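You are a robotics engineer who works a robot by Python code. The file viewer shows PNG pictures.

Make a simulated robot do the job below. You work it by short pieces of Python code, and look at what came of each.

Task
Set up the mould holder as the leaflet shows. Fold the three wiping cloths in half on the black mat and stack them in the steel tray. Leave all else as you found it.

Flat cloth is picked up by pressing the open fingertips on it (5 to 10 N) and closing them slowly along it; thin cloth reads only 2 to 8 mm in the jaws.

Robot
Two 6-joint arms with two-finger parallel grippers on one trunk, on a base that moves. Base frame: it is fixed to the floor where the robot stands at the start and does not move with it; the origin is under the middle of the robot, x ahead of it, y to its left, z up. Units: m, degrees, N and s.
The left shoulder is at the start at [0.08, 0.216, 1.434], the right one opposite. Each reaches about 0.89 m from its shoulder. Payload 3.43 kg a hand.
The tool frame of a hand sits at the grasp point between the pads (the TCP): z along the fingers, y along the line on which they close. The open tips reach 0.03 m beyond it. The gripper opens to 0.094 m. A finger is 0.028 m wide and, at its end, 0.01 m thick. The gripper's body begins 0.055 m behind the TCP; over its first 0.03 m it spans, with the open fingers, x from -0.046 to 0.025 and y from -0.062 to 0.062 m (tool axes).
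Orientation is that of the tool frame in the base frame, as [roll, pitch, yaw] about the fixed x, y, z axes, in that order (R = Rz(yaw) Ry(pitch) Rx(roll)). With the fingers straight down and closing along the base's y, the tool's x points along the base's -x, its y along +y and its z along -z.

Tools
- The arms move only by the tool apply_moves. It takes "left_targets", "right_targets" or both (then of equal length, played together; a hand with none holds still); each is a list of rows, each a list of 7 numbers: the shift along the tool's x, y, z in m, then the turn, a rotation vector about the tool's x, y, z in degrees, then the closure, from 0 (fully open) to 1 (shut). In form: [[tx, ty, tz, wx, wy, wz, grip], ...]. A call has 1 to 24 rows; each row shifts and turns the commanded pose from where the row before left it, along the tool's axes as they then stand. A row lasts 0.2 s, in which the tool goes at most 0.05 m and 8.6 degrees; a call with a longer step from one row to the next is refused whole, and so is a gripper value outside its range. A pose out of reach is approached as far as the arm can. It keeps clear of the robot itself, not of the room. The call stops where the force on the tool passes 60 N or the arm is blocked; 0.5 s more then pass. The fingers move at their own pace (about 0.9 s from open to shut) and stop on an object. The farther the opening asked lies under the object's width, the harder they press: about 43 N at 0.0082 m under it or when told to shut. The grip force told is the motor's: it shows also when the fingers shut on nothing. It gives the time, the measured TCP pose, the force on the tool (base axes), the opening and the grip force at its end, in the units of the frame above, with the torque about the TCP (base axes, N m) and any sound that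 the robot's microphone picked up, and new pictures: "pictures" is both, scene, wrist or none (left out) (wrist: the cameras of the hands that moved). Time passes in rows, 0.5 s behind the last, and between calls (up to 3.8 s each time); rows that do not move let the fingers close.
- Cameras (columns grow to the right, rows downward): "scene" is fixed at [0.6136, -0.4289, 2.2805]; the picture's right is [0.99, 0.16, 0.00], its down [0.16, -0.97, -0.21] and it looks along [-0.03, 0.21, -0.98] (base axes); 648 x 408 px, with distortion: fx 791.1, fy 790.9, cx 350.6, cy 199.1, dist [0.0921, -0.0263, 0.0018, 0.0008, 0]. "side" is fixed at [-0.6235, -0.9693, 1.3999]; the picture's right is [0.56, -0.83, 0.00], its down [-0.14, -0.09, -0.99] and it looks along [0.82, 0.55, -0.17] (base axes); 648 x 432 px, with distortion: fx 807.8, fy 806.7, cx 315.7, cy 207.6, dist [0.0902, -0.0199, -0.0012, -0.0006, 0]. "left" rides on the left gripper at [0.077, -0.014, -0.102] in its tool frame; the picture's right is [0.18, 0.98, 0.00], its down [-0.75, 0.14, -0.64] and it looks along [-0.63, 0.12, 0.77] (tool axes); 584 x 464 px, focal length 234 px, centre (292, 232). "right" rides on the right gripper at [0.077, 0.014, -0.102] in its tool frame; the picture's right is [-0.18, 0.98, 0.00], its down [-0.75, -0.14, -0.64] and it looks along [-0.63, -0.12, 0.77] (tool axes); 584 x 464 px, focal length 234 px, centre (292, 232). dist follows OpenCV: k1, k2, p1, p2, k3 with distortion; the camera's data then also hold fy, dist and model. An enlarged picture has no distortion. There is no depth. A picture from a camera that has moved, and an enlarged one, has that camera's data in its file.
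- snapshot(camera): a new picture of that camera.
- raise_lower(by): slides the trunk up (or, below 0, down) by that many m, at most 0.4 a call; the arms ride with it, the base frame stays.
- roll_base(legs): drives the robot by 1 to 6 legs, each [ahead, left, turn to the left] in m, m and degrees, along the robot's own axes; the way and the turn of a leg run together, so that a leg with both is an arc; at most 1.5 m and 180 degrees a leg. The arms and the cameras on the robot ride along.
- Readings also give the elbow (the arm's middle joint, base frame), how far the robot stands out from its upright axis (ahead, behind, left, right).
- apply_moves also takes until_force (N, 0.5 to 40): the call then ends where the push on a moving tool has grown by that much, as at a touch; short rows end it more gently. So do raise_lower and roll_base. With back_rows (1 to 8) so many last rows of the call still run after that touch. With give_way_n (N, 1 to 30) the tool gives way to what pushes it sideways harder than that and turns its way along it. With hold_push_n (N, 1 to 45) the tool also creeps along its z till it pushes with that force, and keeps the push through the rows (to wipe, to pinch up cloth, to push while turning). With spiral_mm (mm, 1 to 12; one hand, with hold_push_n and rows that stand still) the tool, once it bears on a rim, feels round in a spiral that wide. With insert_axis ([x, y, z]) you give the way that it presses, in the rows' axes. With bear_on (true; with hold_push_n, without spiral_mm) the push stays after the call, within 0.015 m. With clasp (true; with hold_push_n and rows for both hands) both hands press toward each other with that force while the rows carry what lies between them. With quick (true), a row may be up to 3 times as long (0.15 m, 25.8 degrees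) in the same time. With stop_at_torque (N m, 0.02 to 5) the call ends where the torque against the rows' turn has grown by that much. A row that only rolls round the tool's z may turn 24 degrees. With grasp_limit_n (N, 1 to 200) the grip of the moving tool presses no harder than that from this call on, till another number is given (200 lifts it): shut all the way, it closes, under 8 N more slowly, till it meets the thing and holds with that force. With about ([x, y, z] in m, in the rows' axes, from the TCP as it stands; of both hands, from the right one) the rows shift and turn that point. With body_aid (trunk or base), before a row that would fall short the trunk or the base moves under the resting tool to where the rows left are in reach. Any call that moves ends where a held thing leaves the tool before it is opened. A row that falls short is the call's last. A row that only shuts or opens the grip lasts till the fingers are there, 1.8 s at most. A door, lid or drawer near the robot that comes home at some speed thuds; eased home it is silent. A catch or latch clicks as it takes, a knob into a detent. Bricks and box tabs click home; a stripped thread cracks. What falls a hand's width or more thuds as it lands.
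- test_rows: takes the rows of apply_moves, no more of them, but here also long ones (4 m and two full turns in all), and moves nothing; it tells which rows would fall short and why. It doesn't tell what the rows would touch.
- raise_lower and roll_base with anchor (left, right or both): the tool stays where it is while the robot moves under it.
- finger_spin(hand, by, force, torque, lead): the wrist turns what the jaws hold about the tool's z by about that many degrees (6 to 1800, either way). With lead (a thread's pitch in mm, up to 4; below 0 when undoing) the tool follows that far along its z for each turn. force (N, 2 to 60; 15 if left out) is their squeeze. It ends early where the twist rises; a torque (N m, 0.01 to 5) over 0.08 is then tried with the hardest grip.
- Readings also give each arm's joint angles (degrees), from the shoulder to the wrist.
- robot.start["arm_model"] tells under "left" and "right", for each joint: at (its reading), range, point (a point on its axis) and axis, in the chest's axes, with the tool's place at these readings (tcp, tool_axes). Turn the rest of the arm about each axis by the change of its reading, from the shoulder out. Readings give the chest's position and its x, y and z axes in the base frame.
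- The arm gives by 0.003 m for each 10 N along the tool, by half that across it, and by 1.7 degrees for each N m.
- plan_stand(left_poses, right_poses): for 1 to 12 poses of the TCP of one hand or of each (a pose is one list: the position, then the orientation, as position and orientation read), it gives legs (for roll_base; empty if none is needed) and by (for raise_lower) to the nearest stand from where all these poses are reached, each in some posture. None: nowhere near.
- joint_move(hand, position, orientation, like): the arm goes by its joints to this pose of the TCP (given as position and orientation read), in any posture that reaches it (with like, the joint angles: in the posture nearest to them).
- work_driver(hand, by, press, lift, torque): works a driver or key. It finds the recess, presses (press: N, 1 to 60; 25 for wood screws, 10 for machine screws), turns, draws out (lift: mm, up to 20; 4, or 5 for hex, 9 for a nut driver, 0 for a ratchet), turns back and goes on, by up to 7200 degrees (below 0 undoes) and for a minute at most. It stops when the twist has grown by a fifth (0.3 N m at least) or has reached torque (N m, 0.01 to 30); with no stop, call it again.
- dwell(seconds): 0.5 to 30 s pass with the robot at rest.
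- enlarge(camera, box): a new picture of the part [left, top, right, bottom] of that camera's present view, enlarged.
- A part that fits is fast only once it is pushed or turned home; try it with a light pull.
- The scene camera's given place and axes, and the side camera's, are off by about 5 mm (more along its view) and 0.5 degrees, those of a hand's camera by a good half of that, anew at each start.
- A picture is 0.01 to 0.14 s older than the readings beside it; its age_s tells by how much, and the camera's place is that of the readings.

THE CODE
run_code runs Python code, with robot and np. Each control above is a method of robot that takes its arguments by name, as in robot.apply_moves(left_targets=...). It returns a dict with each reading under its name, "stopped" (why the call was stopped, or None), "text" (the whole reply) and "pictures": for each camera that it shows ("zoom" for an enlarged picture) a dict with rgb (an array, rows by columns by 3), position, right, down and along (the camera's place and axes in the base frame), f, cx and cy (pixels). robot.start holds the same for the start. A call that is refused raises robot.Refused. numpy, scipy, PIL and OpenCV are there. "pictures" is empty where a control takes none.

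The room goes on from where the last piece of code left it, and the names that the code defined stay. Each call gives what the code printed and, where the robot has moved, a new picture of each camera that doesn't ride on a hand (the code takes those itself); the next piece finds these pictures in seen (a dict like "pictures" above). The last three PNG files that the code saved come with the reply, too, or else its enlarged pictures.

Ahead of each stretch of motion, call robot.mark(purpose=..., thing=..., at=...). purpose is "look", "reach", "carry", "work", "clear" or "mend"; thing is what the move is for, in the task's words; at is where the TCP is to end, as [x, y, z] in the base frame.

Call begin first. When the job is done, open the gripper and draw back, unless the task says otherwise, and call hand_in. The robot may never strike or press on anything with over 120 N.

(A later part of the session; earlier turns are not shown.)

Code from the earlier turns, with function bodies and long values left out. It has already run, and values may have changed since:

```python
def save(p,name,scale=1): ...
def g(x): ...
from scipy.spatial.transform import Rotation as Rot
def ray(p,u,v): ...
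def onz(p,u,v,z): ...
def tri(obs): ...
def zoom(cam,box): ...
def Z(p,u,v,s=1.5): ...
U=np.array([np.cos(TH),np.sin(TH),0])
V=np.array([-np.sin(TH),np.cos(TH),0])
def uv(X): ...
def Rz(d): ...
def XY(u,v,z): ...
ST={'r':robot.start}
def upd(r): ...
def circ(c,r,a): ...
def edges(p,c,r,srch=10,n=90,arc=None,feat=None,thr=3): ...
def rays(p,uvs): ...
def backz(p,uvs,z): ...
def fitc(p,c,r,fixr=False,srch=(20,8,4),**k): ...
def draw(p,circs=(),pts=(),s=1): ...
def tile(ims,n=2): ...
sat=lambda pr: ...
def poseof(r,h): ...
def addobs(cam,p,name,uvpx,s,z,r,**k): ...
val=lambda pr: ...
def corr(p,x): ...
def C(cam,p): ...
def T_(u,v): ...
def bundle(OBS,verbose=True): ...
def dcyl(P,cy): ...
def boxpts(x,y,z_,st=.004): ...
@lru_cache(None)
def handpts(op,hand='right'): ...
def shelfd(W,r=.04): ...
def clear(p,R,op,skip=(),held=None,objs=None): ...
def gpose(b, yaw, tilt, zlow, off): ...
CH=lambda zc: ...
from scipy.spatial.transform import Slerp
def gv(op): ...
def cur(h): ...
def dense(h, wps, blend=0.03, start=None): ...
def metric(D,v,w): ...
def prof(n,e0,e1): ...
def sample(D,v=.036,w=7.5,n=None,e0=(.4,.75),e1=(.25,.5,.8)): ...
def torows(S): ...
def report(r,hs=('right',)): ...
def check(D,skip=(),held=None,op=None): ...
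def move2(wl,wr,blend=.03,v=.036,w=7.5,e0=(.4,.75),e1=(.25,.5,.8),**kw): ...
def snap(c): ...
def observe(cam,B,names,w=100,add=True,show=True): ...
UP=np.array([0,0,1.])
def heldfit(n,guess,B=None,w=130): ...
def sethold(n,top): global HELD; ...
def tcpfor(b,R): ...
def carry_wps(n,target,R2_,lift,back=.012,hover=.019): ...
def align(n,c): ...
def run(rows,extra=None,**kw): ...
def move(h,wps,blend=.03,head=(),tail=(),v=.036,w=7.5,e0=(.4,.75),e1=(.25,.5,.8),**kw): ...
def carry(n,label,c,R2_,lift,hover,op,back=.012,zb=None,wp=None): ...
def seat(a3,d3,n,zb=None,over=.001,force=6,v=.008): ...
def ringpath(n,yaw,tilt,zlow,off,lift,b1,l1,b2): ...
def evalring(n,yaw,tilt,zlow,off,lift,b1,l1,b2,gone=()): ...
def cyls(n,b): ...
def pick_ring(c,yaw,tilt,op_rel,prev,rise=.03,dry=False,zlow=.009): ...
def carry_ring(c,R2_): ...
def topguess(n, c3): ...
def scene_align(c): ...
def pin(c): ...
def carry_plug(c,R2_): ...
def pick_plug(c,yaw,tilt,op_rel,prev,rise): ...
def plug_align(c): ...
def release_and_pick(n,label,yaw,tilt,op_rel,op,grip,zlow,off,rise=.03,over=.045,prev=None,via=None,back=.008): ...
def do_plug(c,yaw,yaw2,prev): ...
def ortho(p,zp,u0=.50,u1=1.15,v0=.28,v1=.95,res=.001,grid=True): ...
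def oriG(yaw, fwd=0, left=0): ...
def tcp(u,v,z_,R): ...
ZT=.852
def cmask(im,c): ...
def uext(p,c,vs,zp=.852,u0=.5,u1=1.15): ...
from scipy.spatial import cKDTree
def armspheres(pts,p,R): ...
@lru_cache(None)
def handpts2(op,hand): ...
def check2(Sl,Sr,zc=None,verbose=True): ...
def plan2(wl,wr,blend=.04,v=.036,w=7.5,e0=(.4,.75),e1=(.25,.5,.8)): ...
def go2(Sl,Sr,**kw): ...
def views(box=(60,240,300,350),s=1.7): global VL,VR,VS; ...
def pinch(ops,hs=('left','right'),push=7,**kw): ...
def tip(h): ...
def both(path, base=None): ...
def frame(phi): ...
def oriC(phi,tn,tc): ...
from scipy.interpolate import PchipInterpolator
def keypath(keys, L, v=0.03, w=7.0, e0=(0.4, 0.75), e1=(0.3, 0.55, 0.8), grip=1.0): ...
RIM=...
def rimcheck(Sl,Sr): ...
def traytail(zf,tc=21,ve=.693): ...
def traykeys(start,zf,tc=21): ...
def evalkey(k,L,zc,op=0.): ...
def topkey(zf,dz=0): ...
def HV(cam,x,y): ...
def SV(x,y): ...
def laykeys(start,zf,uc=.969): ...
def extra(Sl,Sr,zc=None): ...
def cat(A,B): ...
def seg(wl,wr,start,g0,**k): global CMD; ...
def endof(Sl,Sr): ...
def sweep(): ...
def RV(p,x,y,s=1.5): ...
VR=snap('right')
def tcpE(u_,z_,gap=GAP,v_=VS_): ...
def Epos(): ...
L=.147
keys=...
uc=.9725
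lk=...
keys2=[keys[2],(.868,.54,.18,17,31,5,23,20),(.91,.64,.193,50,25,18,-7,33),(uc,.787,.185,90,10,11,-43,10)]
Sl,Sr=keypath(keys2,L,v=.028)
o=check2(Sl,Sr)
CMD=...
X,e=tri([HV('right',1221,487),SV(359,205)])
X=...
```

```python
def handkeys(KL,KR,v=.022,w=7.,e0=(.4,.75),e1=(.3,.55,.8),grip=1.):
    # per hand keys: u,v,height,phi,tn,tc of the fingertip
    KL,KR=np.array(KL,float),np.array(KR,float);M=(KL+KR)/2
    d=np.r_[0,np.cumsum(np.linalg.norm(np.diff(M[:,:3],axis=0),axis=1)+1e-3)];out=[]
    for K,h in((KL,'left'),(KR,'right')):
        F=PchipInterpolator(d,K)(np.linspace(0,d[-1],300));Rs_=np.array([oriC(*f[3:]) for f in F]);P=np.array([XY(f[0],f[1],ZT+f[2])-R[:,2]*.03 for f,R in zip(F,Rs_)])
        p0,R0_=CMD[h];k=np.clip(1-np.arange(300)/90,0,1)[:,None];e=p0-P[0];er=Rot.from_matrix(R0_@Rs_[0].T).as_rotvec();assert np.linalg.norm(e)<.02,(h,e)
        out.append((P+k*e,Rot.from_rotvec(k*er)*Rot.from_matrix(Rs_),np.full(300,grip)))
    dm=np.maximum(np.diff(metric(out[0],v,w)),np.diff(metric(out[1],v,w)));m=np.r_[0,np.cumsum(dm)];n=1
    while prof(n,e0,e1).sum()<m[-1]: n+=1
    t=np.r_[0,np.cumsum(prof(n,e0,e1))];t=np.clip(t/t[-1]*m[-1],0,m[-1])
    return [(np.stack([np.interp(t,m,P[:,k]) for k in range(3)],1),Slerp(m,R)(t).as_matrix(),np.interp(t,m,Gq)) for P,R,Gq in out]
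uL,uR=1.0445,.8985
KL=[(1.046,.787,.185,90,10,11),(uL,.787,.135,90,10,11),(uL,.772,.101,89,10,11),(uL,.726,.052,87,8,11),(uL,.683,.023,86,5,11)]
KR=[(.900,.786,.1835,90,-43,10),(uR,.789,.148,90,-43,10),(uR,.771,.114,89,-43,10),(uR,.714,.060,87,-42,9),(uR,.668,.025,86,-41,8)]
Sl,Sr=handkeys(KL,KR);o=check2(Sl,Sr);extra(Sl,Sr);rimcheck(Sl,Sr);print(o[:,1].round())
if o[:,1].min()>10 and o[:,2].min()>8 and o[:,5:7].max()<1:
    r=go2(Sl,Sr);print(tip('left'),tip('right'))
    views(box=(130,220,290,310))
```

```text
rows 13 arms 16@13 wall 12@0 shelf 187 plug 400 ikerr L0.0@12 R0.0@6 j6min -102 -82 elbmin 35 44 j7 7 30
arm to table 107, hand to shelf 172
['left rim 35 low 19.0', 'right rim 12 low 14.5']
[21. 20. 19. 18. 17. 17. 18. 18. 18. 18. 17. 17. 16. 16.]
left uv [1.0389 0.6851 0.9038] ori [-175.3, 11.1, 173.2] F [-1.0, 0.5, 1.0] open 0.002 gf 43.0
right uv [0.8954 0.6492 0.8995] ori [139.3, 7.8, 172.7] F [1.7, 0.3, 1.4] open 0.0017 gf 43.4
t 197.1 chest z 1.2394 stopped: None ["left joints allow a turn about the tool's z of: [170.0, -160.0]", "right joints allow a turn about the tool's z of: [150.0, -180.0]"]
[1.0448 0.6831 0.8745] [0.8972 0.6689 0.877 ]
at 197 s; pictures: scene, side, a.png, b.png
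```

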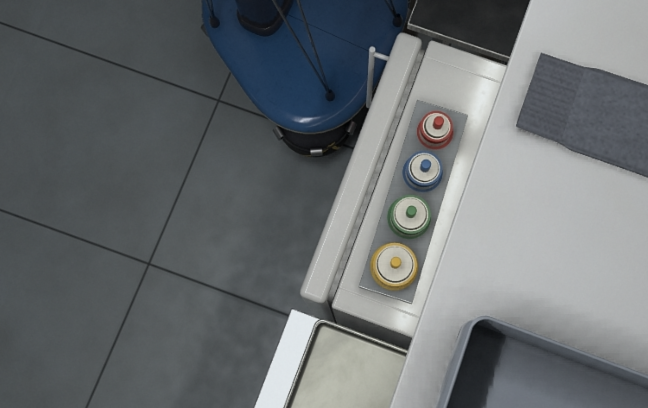

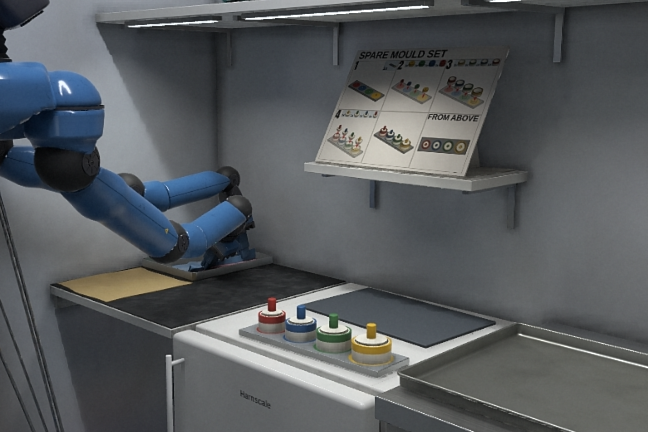

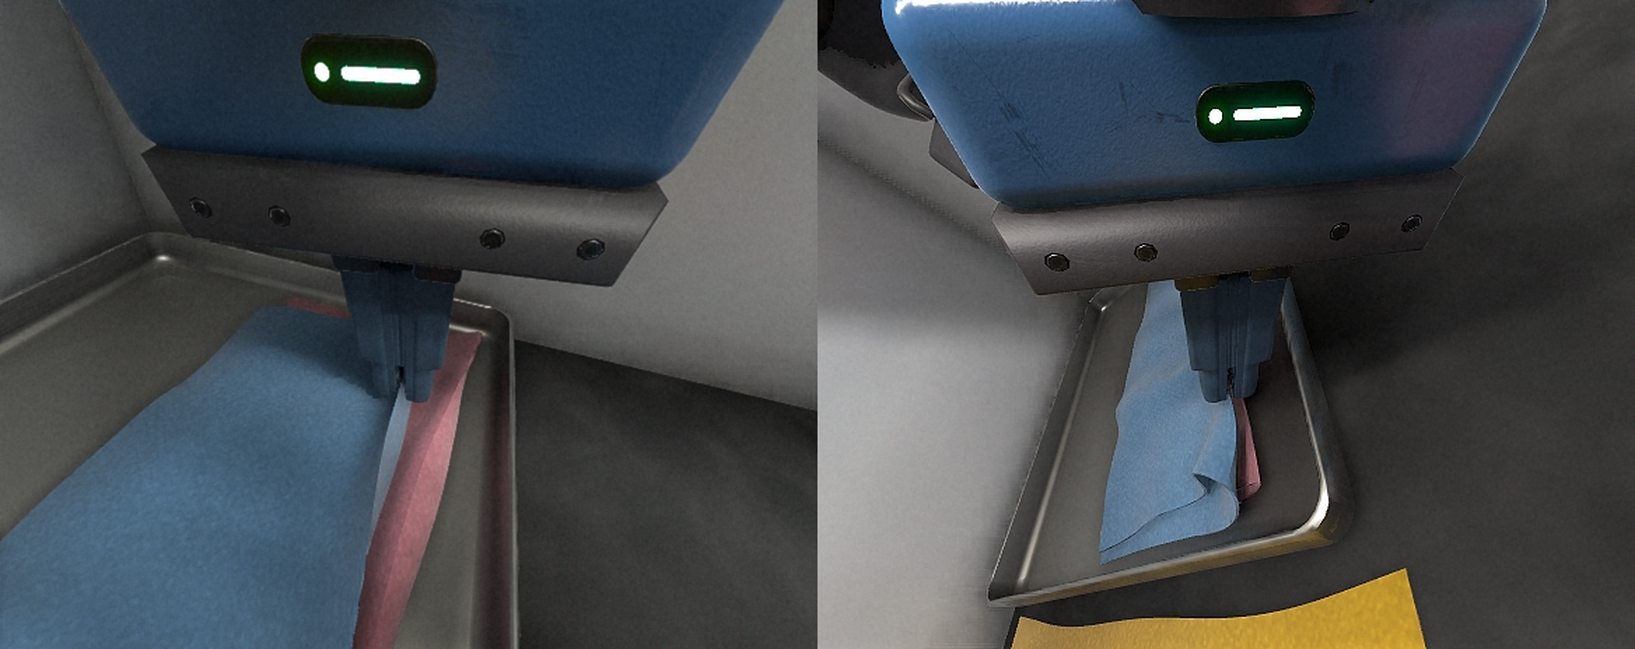

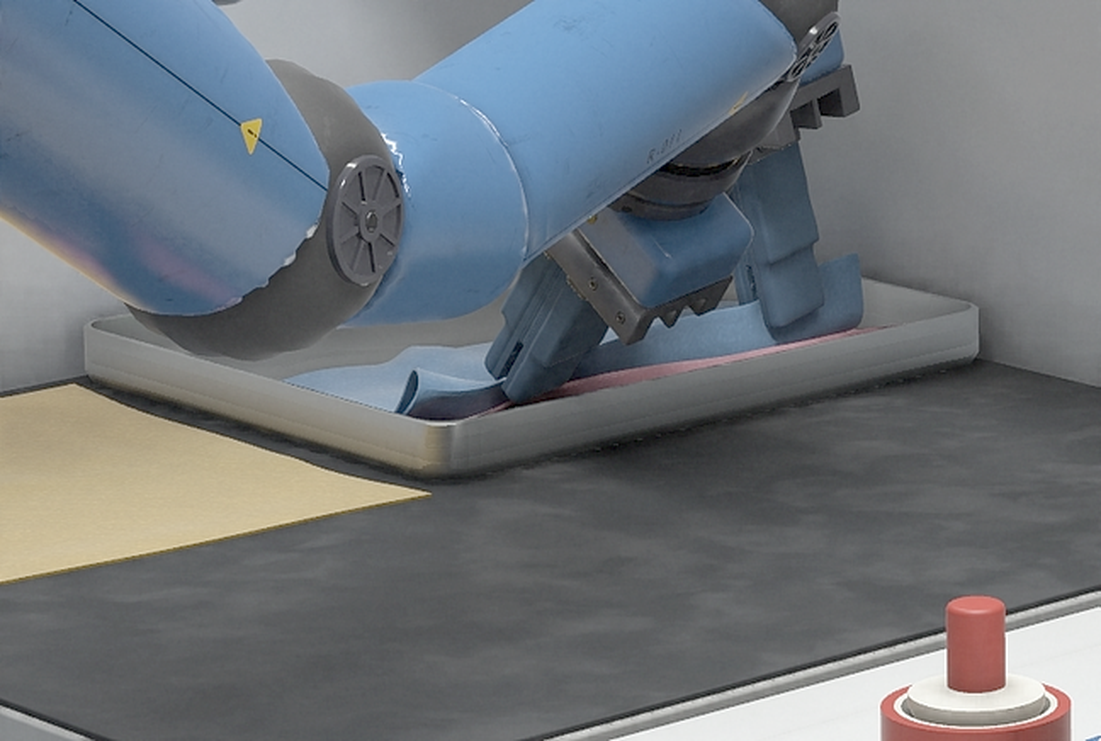

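```python
zr=zoom('right',[250,40,400,210]);zs=zoom('side',[165,245,255,285]);save(g(zr)[::-1,::-1],'a.png',1.7);save(g(zs),'b.png',1.9)
X,e=tri([HV('right',1195,475),SV(413,372)]);print('loop top',uv(X),e)
for a in [(1100,563),(1103,547),(1118,410),(1237,520),(1260,490),(1238,500)]: print(a,uv(onz(*HV('right',*a),ZT+.008)))
for a in [(258,310),(180,385),(0,540),(480,335),(290,300)]: print('L',a,uv(onz(*HV('left',*a),ZT+.008)))
```

```text
loop top [0.8522 0.6812 0.8827] [0.00021443361978015863, 0.00021443361978014229]
(1100, 563) [0.8363 0.7742 0.86  ]
(1103, 547) [0.8434 0.7741 0.86  ]
(1118, 410) [0.9303 0.7863 0.86  ]
(1237, 520) [0.8393 0.6798 0.86  ]
(1260, 490) [0.8477 0.6669 0.86  ]
(1238, 500) [0.8465 0.6786 0.86  ]
L (258, 310) [1.0758 0.7804 0.86  ]
L (180, 385) [1.0159 0.7811 0.86  ]
L (0, 540) [0.9505 0.7868 0.86  ]
L (480, 335) [1.1026 0.6489 0.86  ]
L (290, 300) [1.0915 0.7686 0.86  ]
at 197 s; pictures: a.png, b.png
```

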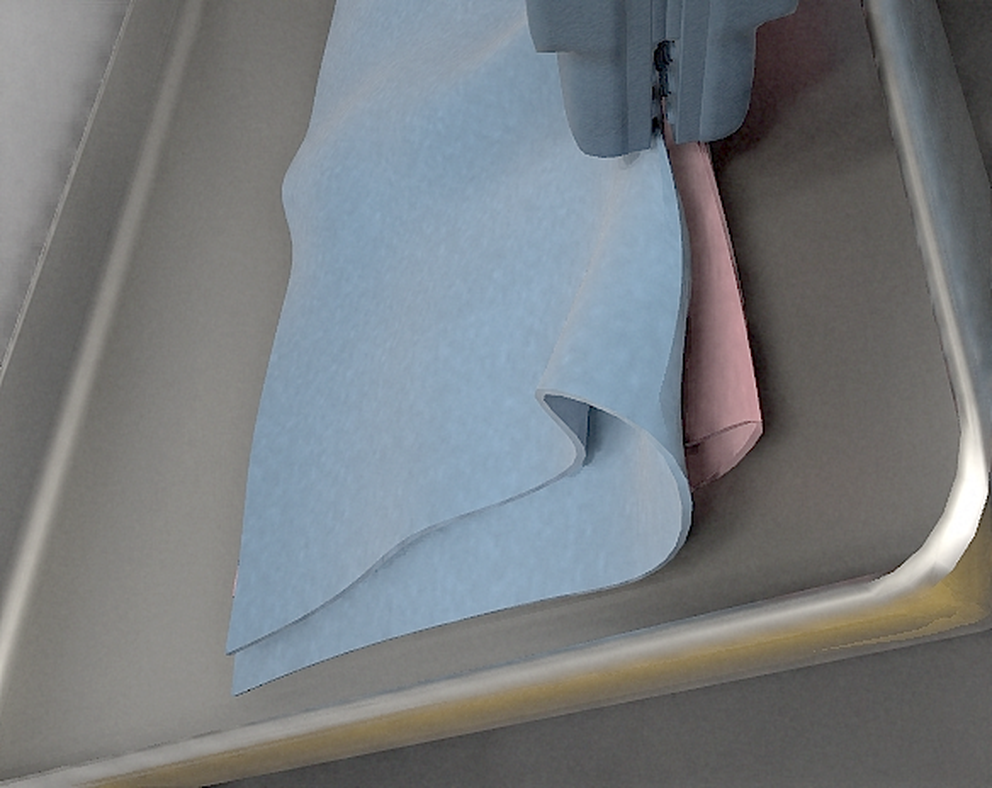

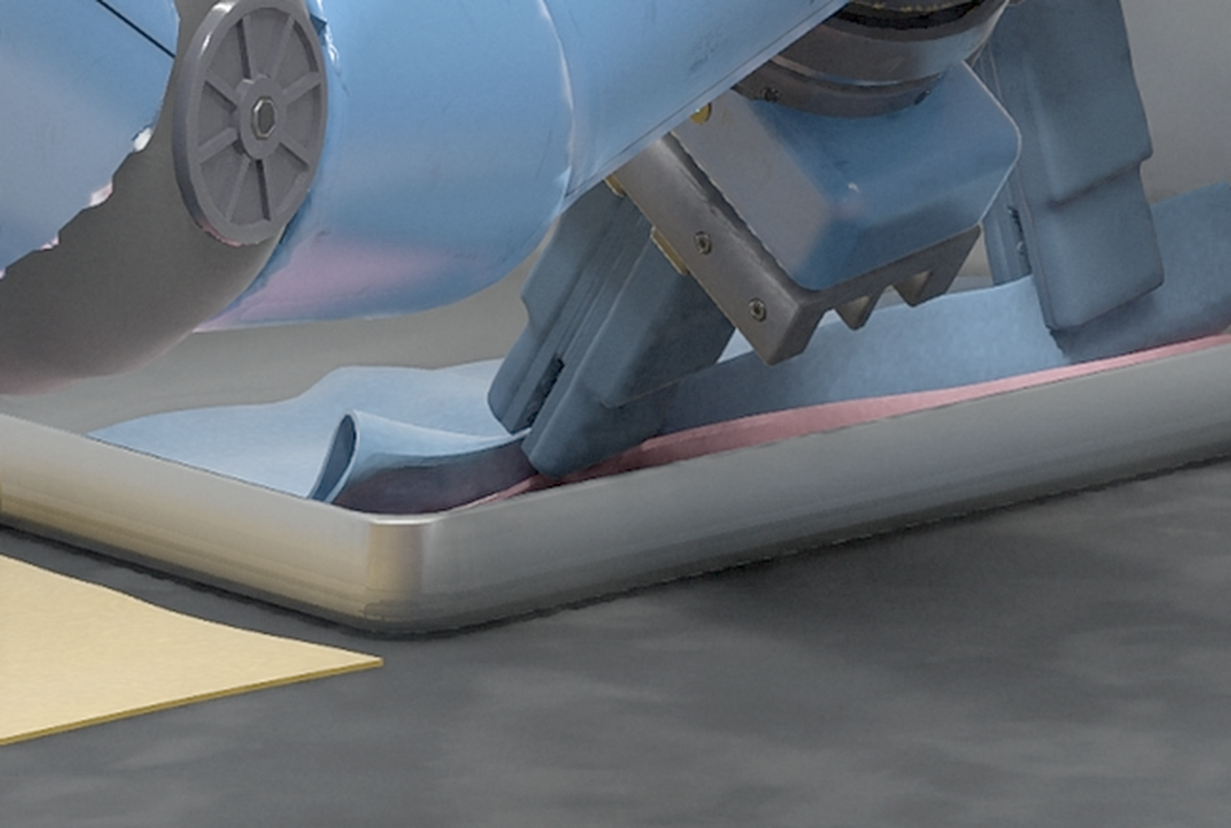

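```python
(pl,Rl),(pr,Rr)=CMD['left'],CMD['right']
A=plan2([(pl-V*.005+U*.001,Rl,1.)],[(pr-V*.012+UP*.004+U*.001,Rr,1.)],v=.006,e0=(.7,),e1=(.6,))
e_=endof(*A)
B=[(np.array([e_[h][0]]*2),np.array([e_[h][1]]*2),np.array([1.,gv(.013)])) for h in('left','right')]
Cc=seg([(e_['left'][0]-V*.019+UP*.008,Rl,gv(.013))],[(e_['right'][0]-V*.016+UP*.018,Rr,gv(.013))],e_,gv(.013),v=.008,e0=(.7,),e1=())
Sl,Sr=[cat(cat(A[i],B[i]),Cc[i]) for i in(0,1)]
o=check2(Sl,Sr);rimcheck(Sl,Sr);print(o[:,1].round(),np.round(torows(Sr),4))
t=cKDTree(RIM)
print([round(t.query(handpts2(round(.094*(1-Sr[2][i]),3),'right')@Sr[1][i].T+Sr[0][i])[0].min()*1e3,1) for i in range(len(Sr[0]))])
```

```text
rows 8 arms 14@8 wall 38@5 shelf 167 plug 380 ikerr L0.0@5 R0.0@0 j6min -86 -87 elbmin 34 51 j7 8 16
['left rim 9 low 26.5', 'right rim 1 low 33.3']
[16. 16. 17. 17. 17. 17. 15. 15. 14.] [[-0.0002 -0.002  -0.0033  0.      0.      0.      1.    ]
 [-0.0003 -0.0029 -0.0047  0.      0.      0.      1.    ]
 [-0.0002 -0.0017 -0.0028  0.      0.      0.      1.    ]
 [ 0.      0.      0.      0.      0.      0.      0.8617]
 [-0.0003 -0.0001 -0.0045  0.      0.      0.      0.8617]
 [-0.0004 -0.0001 -0.0065  0.      0.      0.      0.8617]
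 [-0.0004 -0.0001 -0.0065  0.      0.      0.      0.8617]
 [-0.0004 -0.0001 -0.0065  0.      0.      0.      0.8617]]
[np.float64(12.1), np.float64(10.6), np.float64(7.6), np.float64(6.8), np.float64(3.4), np.float64(1.1), np.float64(0.8), np.float64(6.7), np.float64(13.2)]
at 197 s; pictures: none, as the robot has not moved
```

```python
A=plan2([(pl-V*.005+U*.001,Rl,1.)],[(pr-V*.012+UP*.007+U*.001,Rr,1.)],v=.007,e0=(.7,),e1=(.6,))
e_=endof(*A)
B=[(np.array([e_[h][0]]*2),np.array([e_[h][1]]*2),np.array([1.,gv(.013)])) for h in('left','right')]
Cc=seg([(e_['left'][0]-V*.019+UP*.008,Rl,gv(.013))],[(e_['right'][0]-V*.013+UP*.021,Rr,gv(.013))],e_,gv(.013),v=.008,e0=(.7,),e1=())
Sl,Sr=[cat(cat(A[i],B[i]),Cc[i]) for i in(0,1)]
o=check2(Sl,Sr);rimcheck(Sl,Sr)
dd=[round(t.query(handpts2(round(.094*(1-Sr[2][i]),3),'right')@Sr[1][i].T+Sr[0][i])[0].min()*1e3,1) for i in range(len(Sr[0]))];print(dd)
if min(dd)>3 and o[:,1].min()>10:
    robot.mark(purpose='clear',thing='blue wiping cloth',at=[float(x) for x in Sr[0][-1]])
    r=go2(Sl,Sr);print(tip('left'),tip('right'))
    views(box=(130,220,290,310))
```

```text
rows 8 arms 13@8 wall 38@5 shelf 167 plug 384 ikerr L0.0@5 R0.0@0 j6min -86 -88 elbmin 34 51 j7 8 16
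['left rim 9 low 26.5', 'right rim 3 low 39.3']
[np.float64(12.1), np.float64(11.3), np.float64(9.3), np.float64(8.0), np.float64(2.0), np.float64(3.7), np.float64(4.0), np.float64(10.1), np.float64(16.6)]
at 197 s; pictures: none, as the robot has not moved
```

```python
A=plan2([(pl-V*.005+U*.001,Rl,1.)],[(pr-V*.011+UP*.010+U*.001,Rr,1.)],v=.007,e0=(.7,),e1=(.6,))
e_=endof(*A)
B=[(np.array([e_[h][0]]*2),np.array([e_[h][1]]*2),np.array([1.,gv(.013)])) for h in('left','right')]
Cc=seg([(e_['left'][0]-V*.019+UP*.008,Rl,gv(.013))],[(e_['right'][0]-V*.014+UP*.019,Rr,gv(.013))],e_,gv(.013),v=.008,e0=(.7,),e1=())
Sl,Sr=[cat(cat(A[i],B[i]),Cc[i]) for i in(0,1)]
o=check2(Sl,Sr);rimcheck(Sl,Sr)
dd=[round(t.query(handpts2(round(.094*(1-Sr[2][i]),3),'right')@Sr[1][i].T+Sr[0][i])[0].min()*1e3,1) for i in range(len(Sr[0]))];print(dd)
if min(dd)>3 and o[:,1].min()>10:
    robot.mark(purpose='clear',thing='blue wiping cloth',at=[float(x) for x in Sr[0][-1]])
    r=go2(Sl,Sr);print(tip('left'),tip('right'))
    views(box=(130,220,290,310))
```

```text
rows 8 arms 13@8 wall 38@5 shelf 166 plug 384 ikerr L0.0@5 R0.0@0 j6min -86 -88 elbmin 34 51 j7 8 16
['left rim 9 low 26.5', 'right rim 5 low 40.3']
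[np.float64(12.1), np.float64(12.1), np.float64(11.5), np.float64(10.5), np.float64(4.0), np.float64(5.1), np.float64(6.2), np.float64(11.5), np.float64(17.5)]
left uv [1.04   0.6616 0.9117] ori [-175.2, 11.0, 173.2] F [0.0, 1.2, -0.5] open 0.0133 gf 0.1
right uv [0.8967 0.6237 0.9283] ori [139.3, 7.9, 172.6] F [0.8, 1.0, 1.5] open 0.0129 gf 0.0
t 199.6 chest z 1.2394 stopped: None ["left joints allow a turn about the tool's z of: [180.0, -160.0]", "right joints allow a turn about the tool's z of: [150.0, -180.0]"]
[1.0458 0.6595 0.8824] [0.8986 0.6434 0.9058]
at 200 s; pictures: scene, side, a.png, b.png
```

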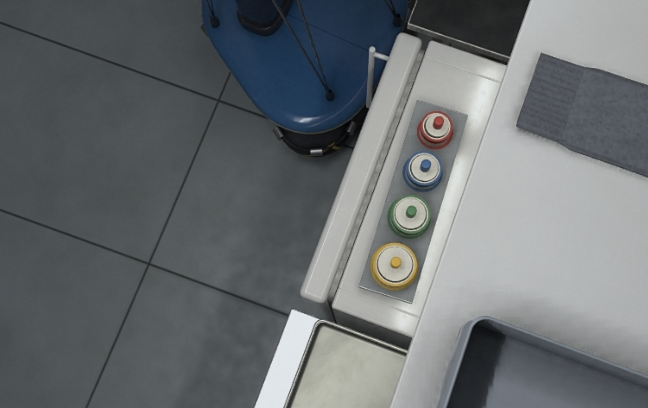

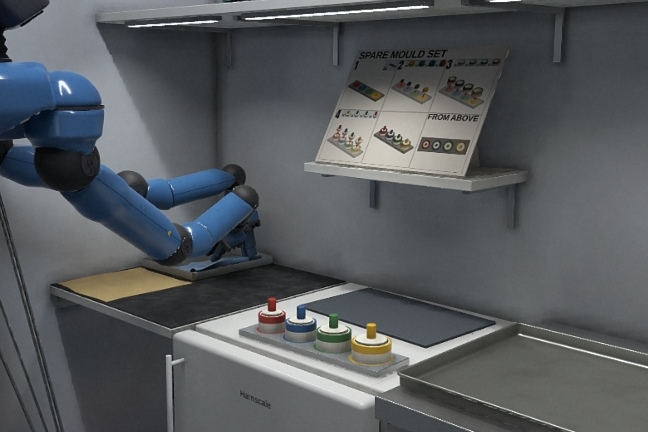

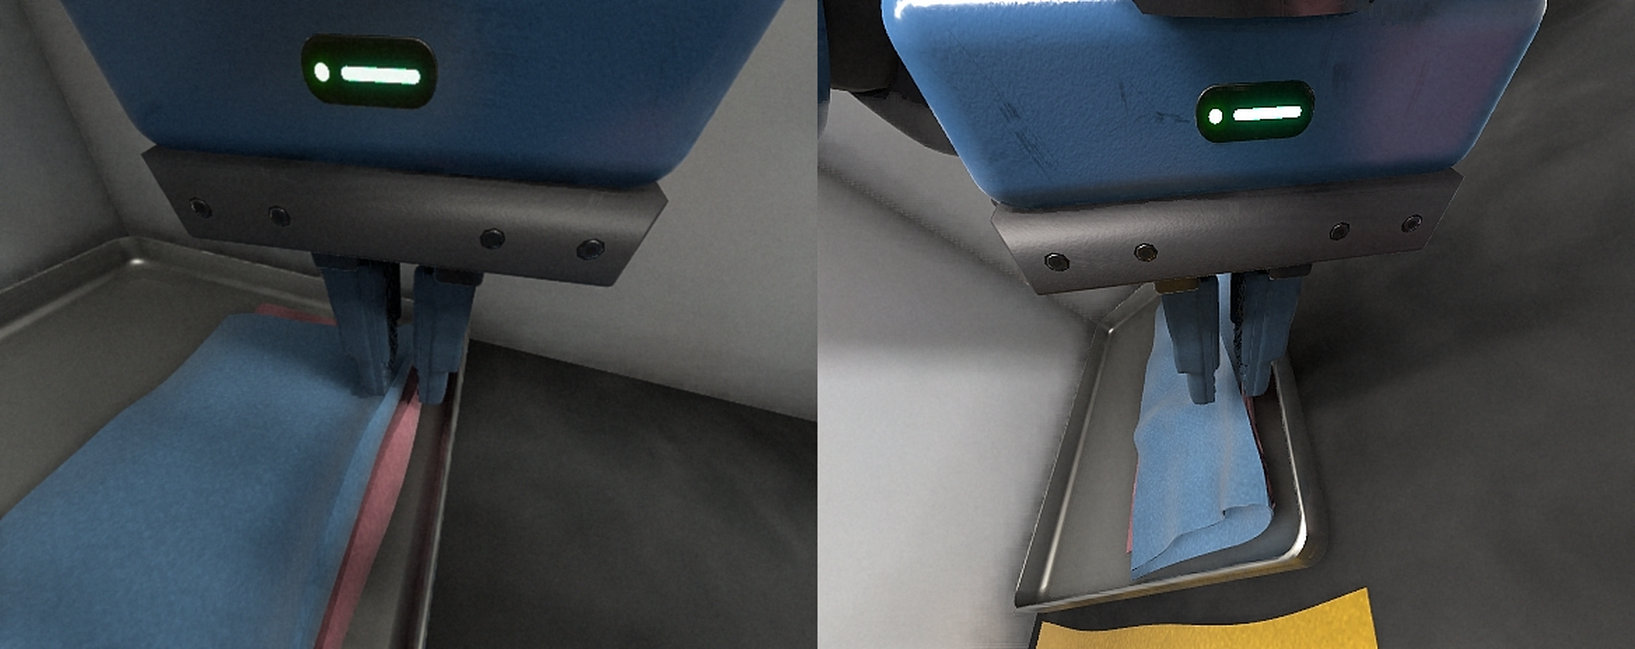

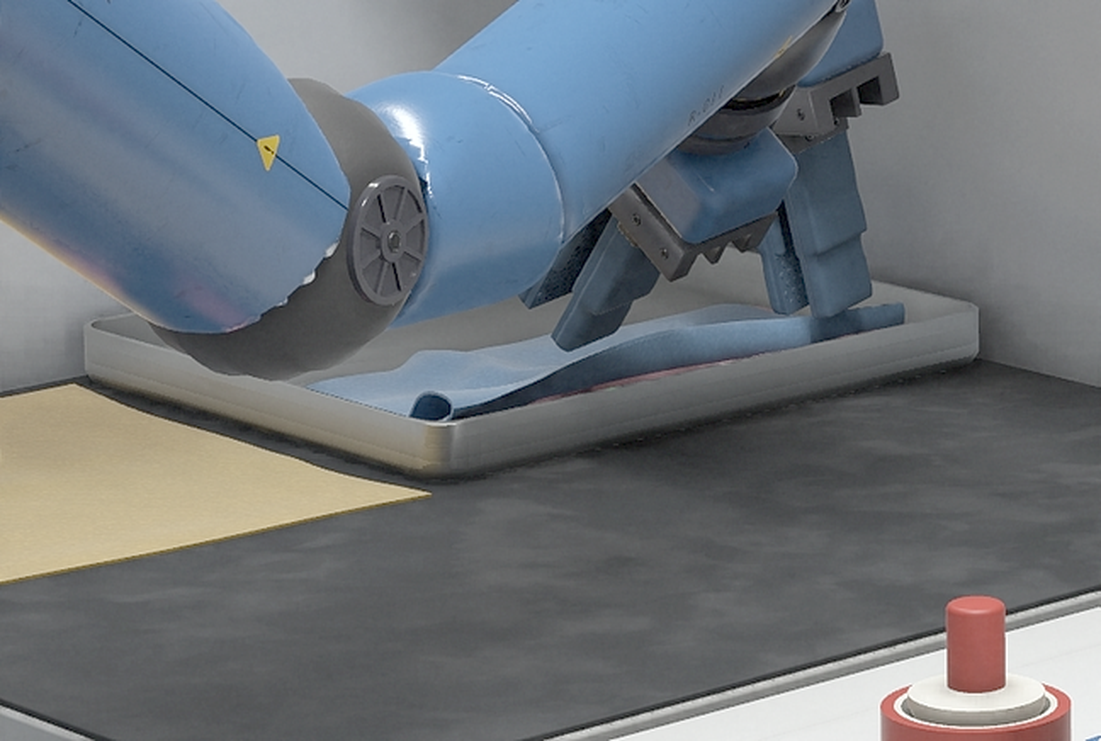

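```python
robot.mark(purpose='clear',thing='blue wiping cloth',at=[float(x) for x in cur('left')[0]+UP*.12])
r=upd(robot.raise_lower(by=1.36-ST['r']['chest position'][2]));report(r,('left','right'))
CMD={h:cur(h) for h in('left','right')};print(tip('left'),tip('right'))
views(box=(130,235,290,300),s=2.2)
```

```text
left uv [1.0405 0.6617 1.0319] ori [-175.2, 11.0, 173.2] F [-0.1, -1.0, -1.5] open 0.0133 gf 0.0
right uv [0.897  0.6241 1.0476] ori [139.3, 7.8, 172.7] F [-1.3, 0.4, 1.9] open 0.0129 gf 0.1
t 201.5 chest z 1.3591 stopped: None []
[1.0463 0.6596 1.0026] [0.8988 0.6438 1.0251]
at 202 s; pictures: scene, side, a.png, b.png
```

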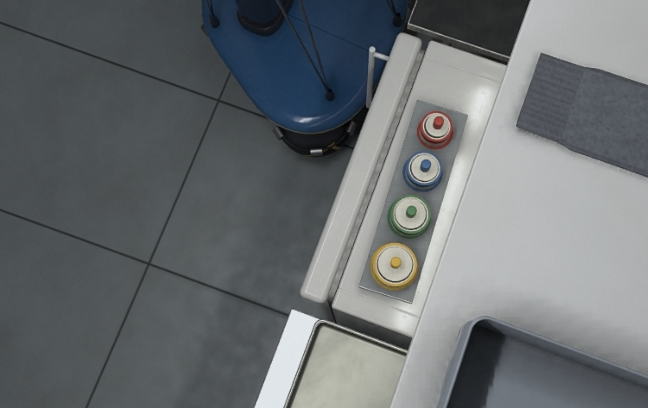

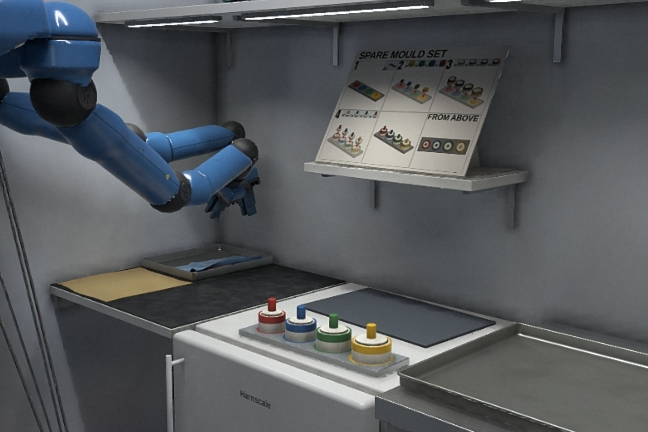

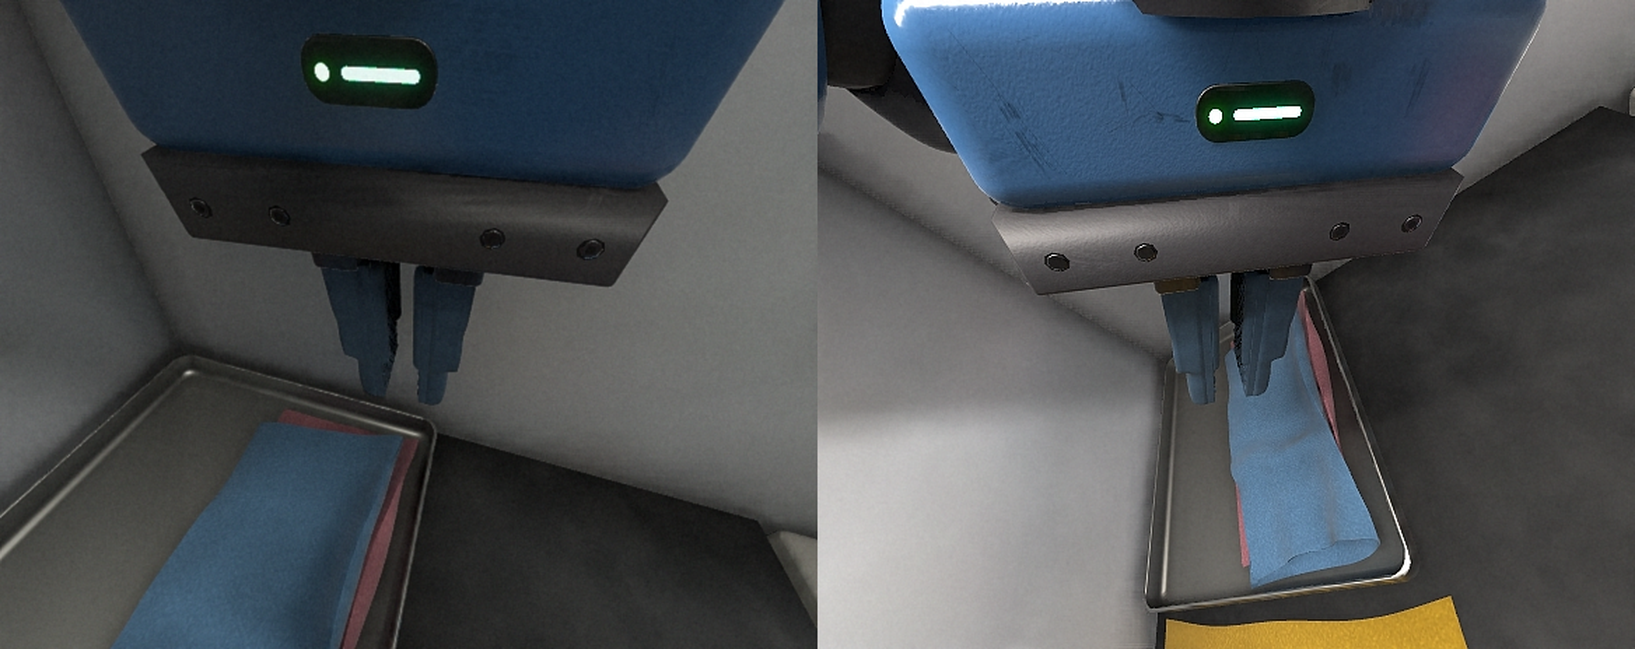

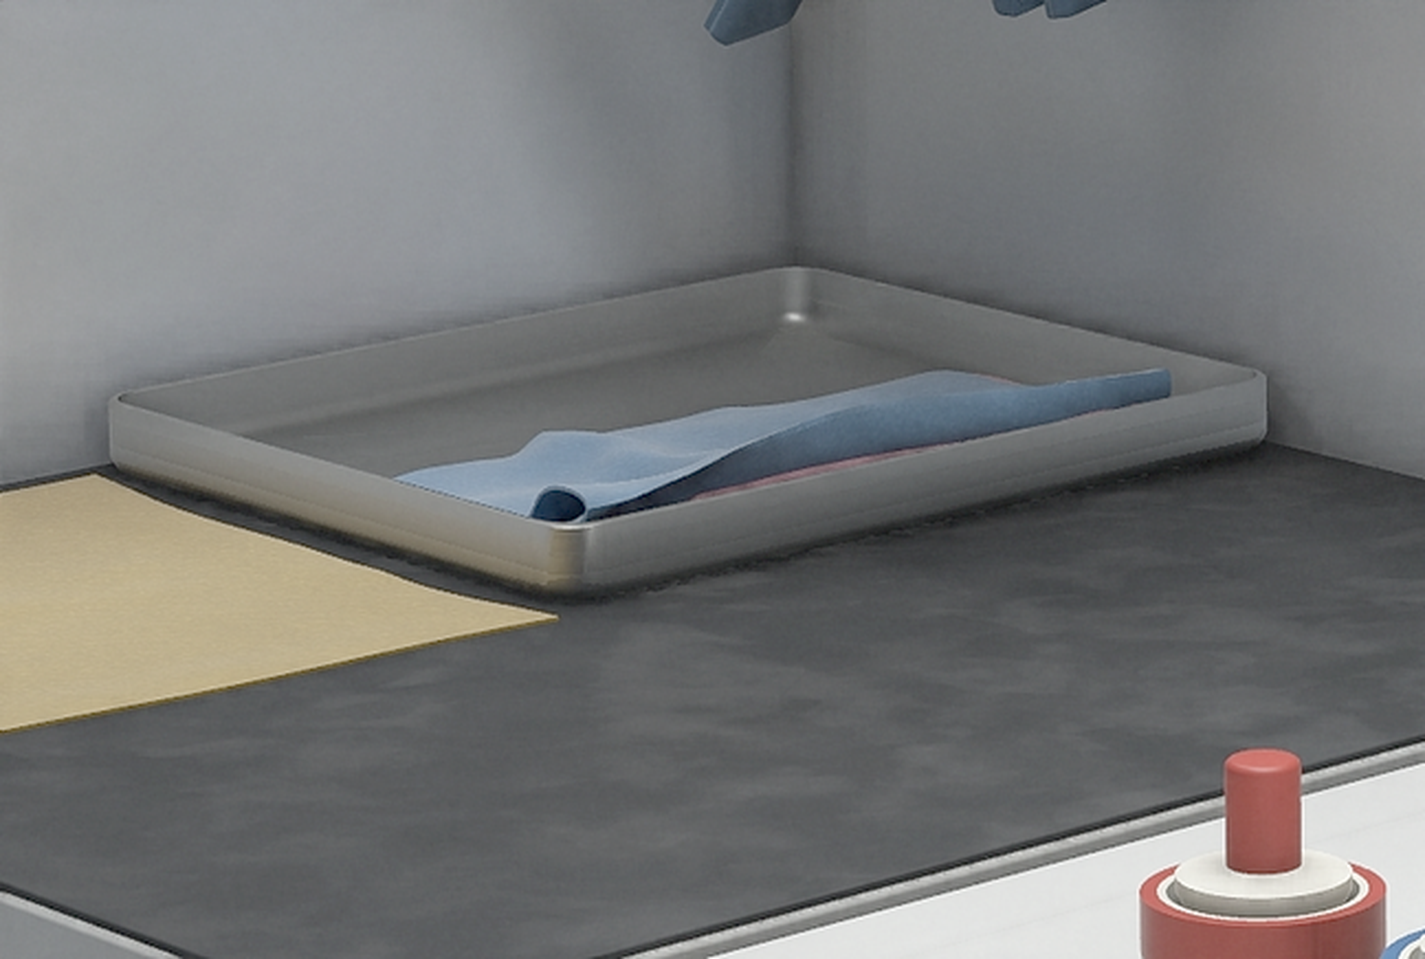

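```python
S2=lambda x,y:Z(C('side',VS),x,y,2.2)
for nm,a,b in [('far crease',HV('left',403,435),S2(1167,370)),('far free corner',HV('left',264,422),S2(935,370)),('near loop',HV('right',1377,541),S2(584,505)),('near loop top',HV('right',1335,541),S2(552,487)),('bump',HV('right',1232,468),S2(543,432))]:
    X,e=tri([a,b]);print(nm,uv(X),np.round(e,4))
zl=zoom('left',[250,0,520,220]);zr=zoom('right',[150,20,330,260])
save(np.hstack([g(zl)[::-1,::-1],g(zr)[::-1,::-1]]),'a.png',1.4)
save(np.hstack([ortho(C('left',VL),ZT+.008,.78,1.15,.58,.92,.0005),ortho(C('right',VR),ZT+.008,.78,1.15,.58,.92,.0005)]),'b.png',1.1)
```

```text
far crease [1.0909 0.6598 0.876 ] [0.0014 0.0014]
far free corner [1.0821 0.7755 0.8577] [0.0039 0.0039]
near loop [0.8462 0.6481 0.8752] [0.0001 0.0001]
near loop top [0.8518 0.675  0.8754] [0.0019 0.0019]
bump [0.9267 0.7745 0.8629] [0.002 0.002]
at 202 s; pictures: a.png, b.png
```

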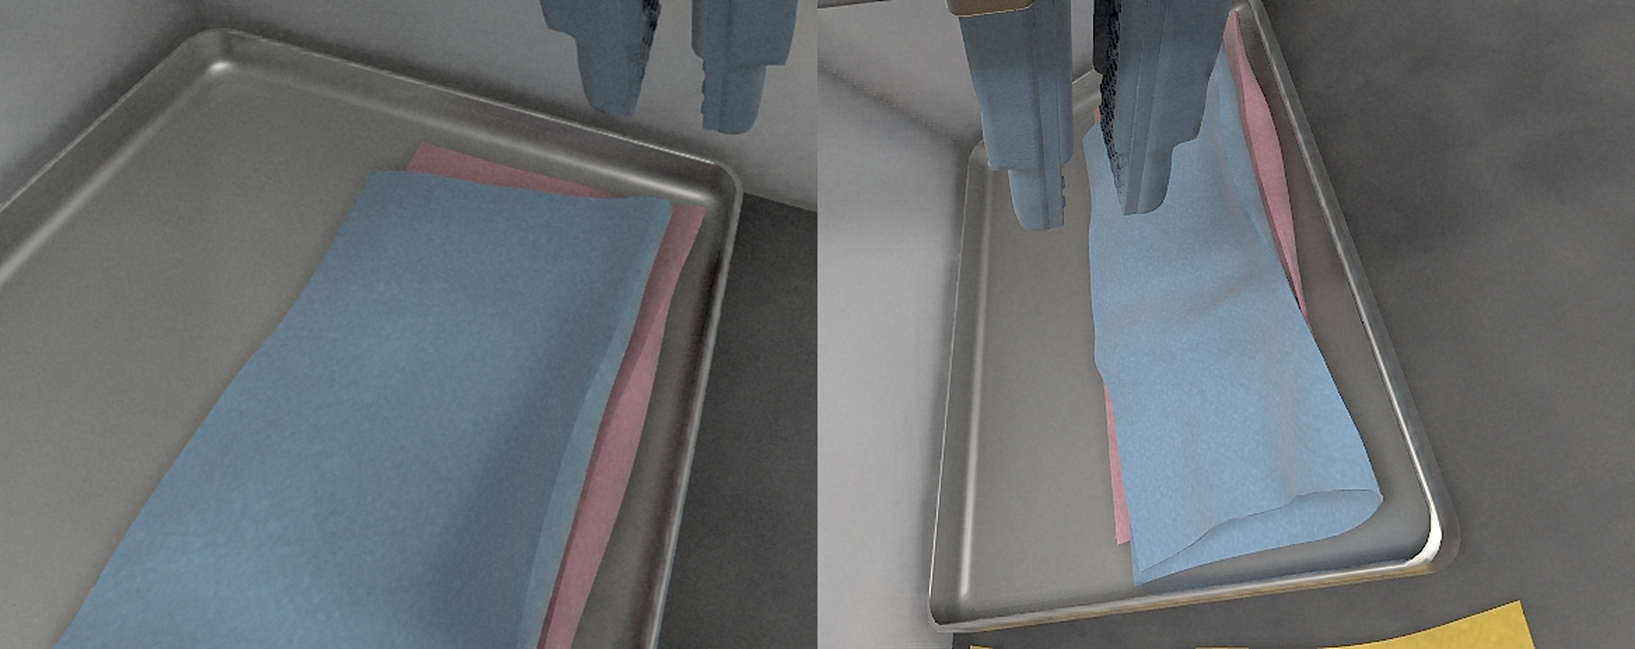

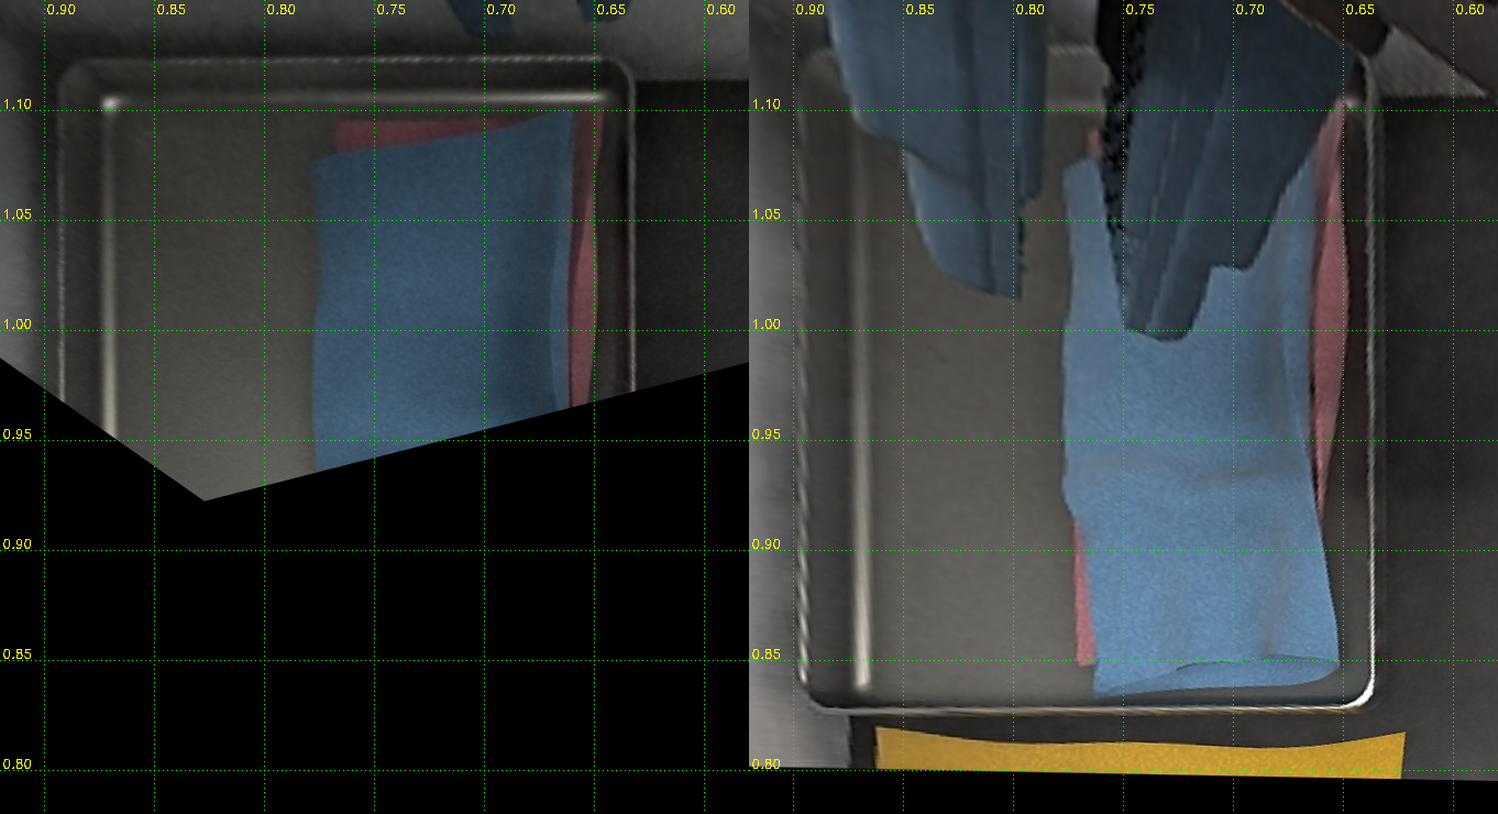

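```python
def pose1(u_,v_,h_,phi,tn,tc): R=oriC(phi,tn,tc);return XY(u_,v_,ZT+h_)-R[:,2]*.03,R
for vl,vr,tcl,tcr in[(.825,.655,0,0),(.825,.655,2,0),(.825,.655,3,1),(.825,.655,4,4),(.82,.655,0,0),(.82,.655,2,1),(.822,.657,2,2)]:
    a,b=pose1(.689,vl,.004,0,0,tcl),pose1(.687,vr,.004,0,0,tcr)
    print(vl,vr,tcl,tcr,end=' ');check2(*[(np.array([x[0]]),np.array([x[1]]),np.array([gv(.05)])) for x in(a,b)])
print(CMD['left'][0],[np.round(uv(CMD['left'][1][:,i]),3) for i in range(3)])
```

```text
0.825 0.655 0 0 rows 0 arms 23@0 wall 7@0 shelf 373 plug 387 ikerr L0.0@0 R0.0@0 j6min -113 -103 elbmin 111 74 j7 74 47
0.825 0.655 2 0 rows 0 arms 18@0 wall 10@0 shelf 373 plug 387 ikerr L0.0@0 R0.0@0 j6min -113 -103 elbmin 111 74 j7 75 47
0.825 0.655 3 1 rows 0 arms 18@0 wall 12@0 shelf 371 plug 385 ikerr L0.0@0 R0.0@0 j6min -113 -102 elbmin 111 75 j7 75 47
0.825 0.655 4 4 rows 0 arms 23@0 wall 14@0 shelf 364 plug 378 ikerr L0.0@0 R0.0@0 j6min -112 -101 elbmin 111 77 j7 75 48
0.82 0.655 0 0 rows 0 arms 18@0 wall 12@0 shelf 373 plug 387 ikerr L0.0@0 R0.0@0 j6min -113 -103 elbmin 111 74 j7 75 47
0.82 0.655 2 1 rows 0 arms 16@0 wall 15@0 shelf 371 plug 385 ikerr L0.0@0 R0.0@0 j6min -113 -102 elbmin 111 75 j7 75 47
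0.822 0.657 2 2 rows 0 arms 18@0 wall 13@0 shelf 370 plug 384 ikerr L0.0@0 R0.0@0 j6min -113 -102 elbmin 111 75 j7 75 47
[1.1476 0.451  1.0319] [array([-0.979, -0.072, -0.191]), array([-0.057,  0.995, -0.082]), array([ 0.196, -0.07 , -0.978])]
at 202 s; pictures: none, as the robot has not moved
```

```python
def pairkeys(k,L):
    c=frame(k[3])[0];cu,cv=c@U,c@V
    return (k[0]+L/2*cu,k[1]+L/2*cv,k[2],k[3],k[4],k[5]),(k[0]-L/2*cu,k[1]-L/2*cv,k[2],k[3],k[6],k[7])
tL,tR=tip('left'),tip('right')
KL=[(tL[0],tL[1],tL[2]-ZT,86,5,11)];KR=[(tR[0],tR[1],tR[2]-ZT,86,-41,8)]
for k,L_ in[((.875,.67,.135,52,16,15,-14,24),.16),((.765,.715,.085,18,15,7,6,12),.167),((.70,.737,.035,2,6,1,3,1),.167)]:
    print(evalkey(k,L_,1.359,.04));a,b=pairkeys(k,L_);KL.append(a);KR.append(b)
KL.append((.689,.821,.006,0,0,1));KR.append((.687,.654,.006,0,0,0))
Sl,Sr=handkeys(KL,KR,v=.036,w=7.5);n=len(Sl[0])
G_=np.interp(np.arange(n),[0,3,n-5],[gv(.013),gv(.013),gv(.05)]);Sl=(Sl[0],Sl[1],G_);Sr=(Sr[0],Sr[1],G_)
o=check2(Sl,Sr);extra(Sl,Sr);rimcheck(Sl,Sr);print(o[:,1].round(),o[:,2].round(),o[:,5].round(1),o[:,7].round(),o[:,8].round())
```

```text
(array([ 25.,  68.,  66., 100.,  92., 109.,   0.,   0.]), 90, 88)
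(array([27., 49., 84., 95., 37., 69.,  0.,  0.]), 114, 90)
(array([20., 32., 78., 79., 12., 93.,  0.,  0.]), 117, 80)
rows 17 arms 14@0 wall 12@15 shelf 147 plug 365 ikerr L0.0@16 R0.0@14 j6min -114 -106 elbmin 34 58 j7 75 47
arm to table 119, hand to shelf 172
['left rim 66 low 5.7', 'right rim 83 low 6.0']
[14. 16. 20. 26. 28. 27. 26. 25. 25. 25. 26. 27. 27. 26. 23. 20. 18. 17.] [37. 43. 56. 74. 94. 97. 96. 89. 80. 70. 60. 46. 34. 24. 15. 12. 13. 13.] [0. 0. 0. 0. 0. 0. 0. 0. 0. 0. 0. 0. 0. 0. 0. 0. 0. 0.] [ -86.  -88.  -91.  -94.  -96.  -98.  -99. -101. -103. -105. -107. -108. -109. -110. -112. -113. -113. -114.] [ -88.  -89.  -91.  -94.  -96.  -97.  -98.  -99. -100. -102. -103. -104. -104. -105. -106. -105. -104. -103.]
at 202 s; pictures: none, as the robot has not moved
```

```python
robot.mark(purpose='reach',thing='yellow wiping cloth',at=[float(x) for x in Sl[0][-1]])
r=go2(Sl,Sr);print(tip('left'),tip('right'))
views(box=(40,235,220,320))
save(np.hstack([ortho(C('left',VL),ZT+.001,.52,.86,.58,.92,.0005),ortho(C('right',VR),ZT+.001,.52,.86,.58,.92,.0005)]),'c.png',1.15)
```

```text
left uv [0.6881 0.8218 0.8894] ori [179.8, 0.9, -101.3] F [-1.6, 0.0, -0.4] open 0.0496 gf 0.0
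right uv [0.6855 0.6536 0.8894] ori [-179.7, 0.0, -101.0] F [-0.7, 0.5, 1.0] open 0.0496 gf 0.1
t 205.4 chest z 1.3592 stopped: None ["left joints allow a turn about the tool's z of: [240.0, -90.0]", "right joints allow a turn about the tool's z of: [220.0, -120.0]"]
[0.688  0.8223 0.8594] [0.6856 0.6536 0.8594]
at 205 s; pictures: scene, side, a.png, b.png, c.png
```

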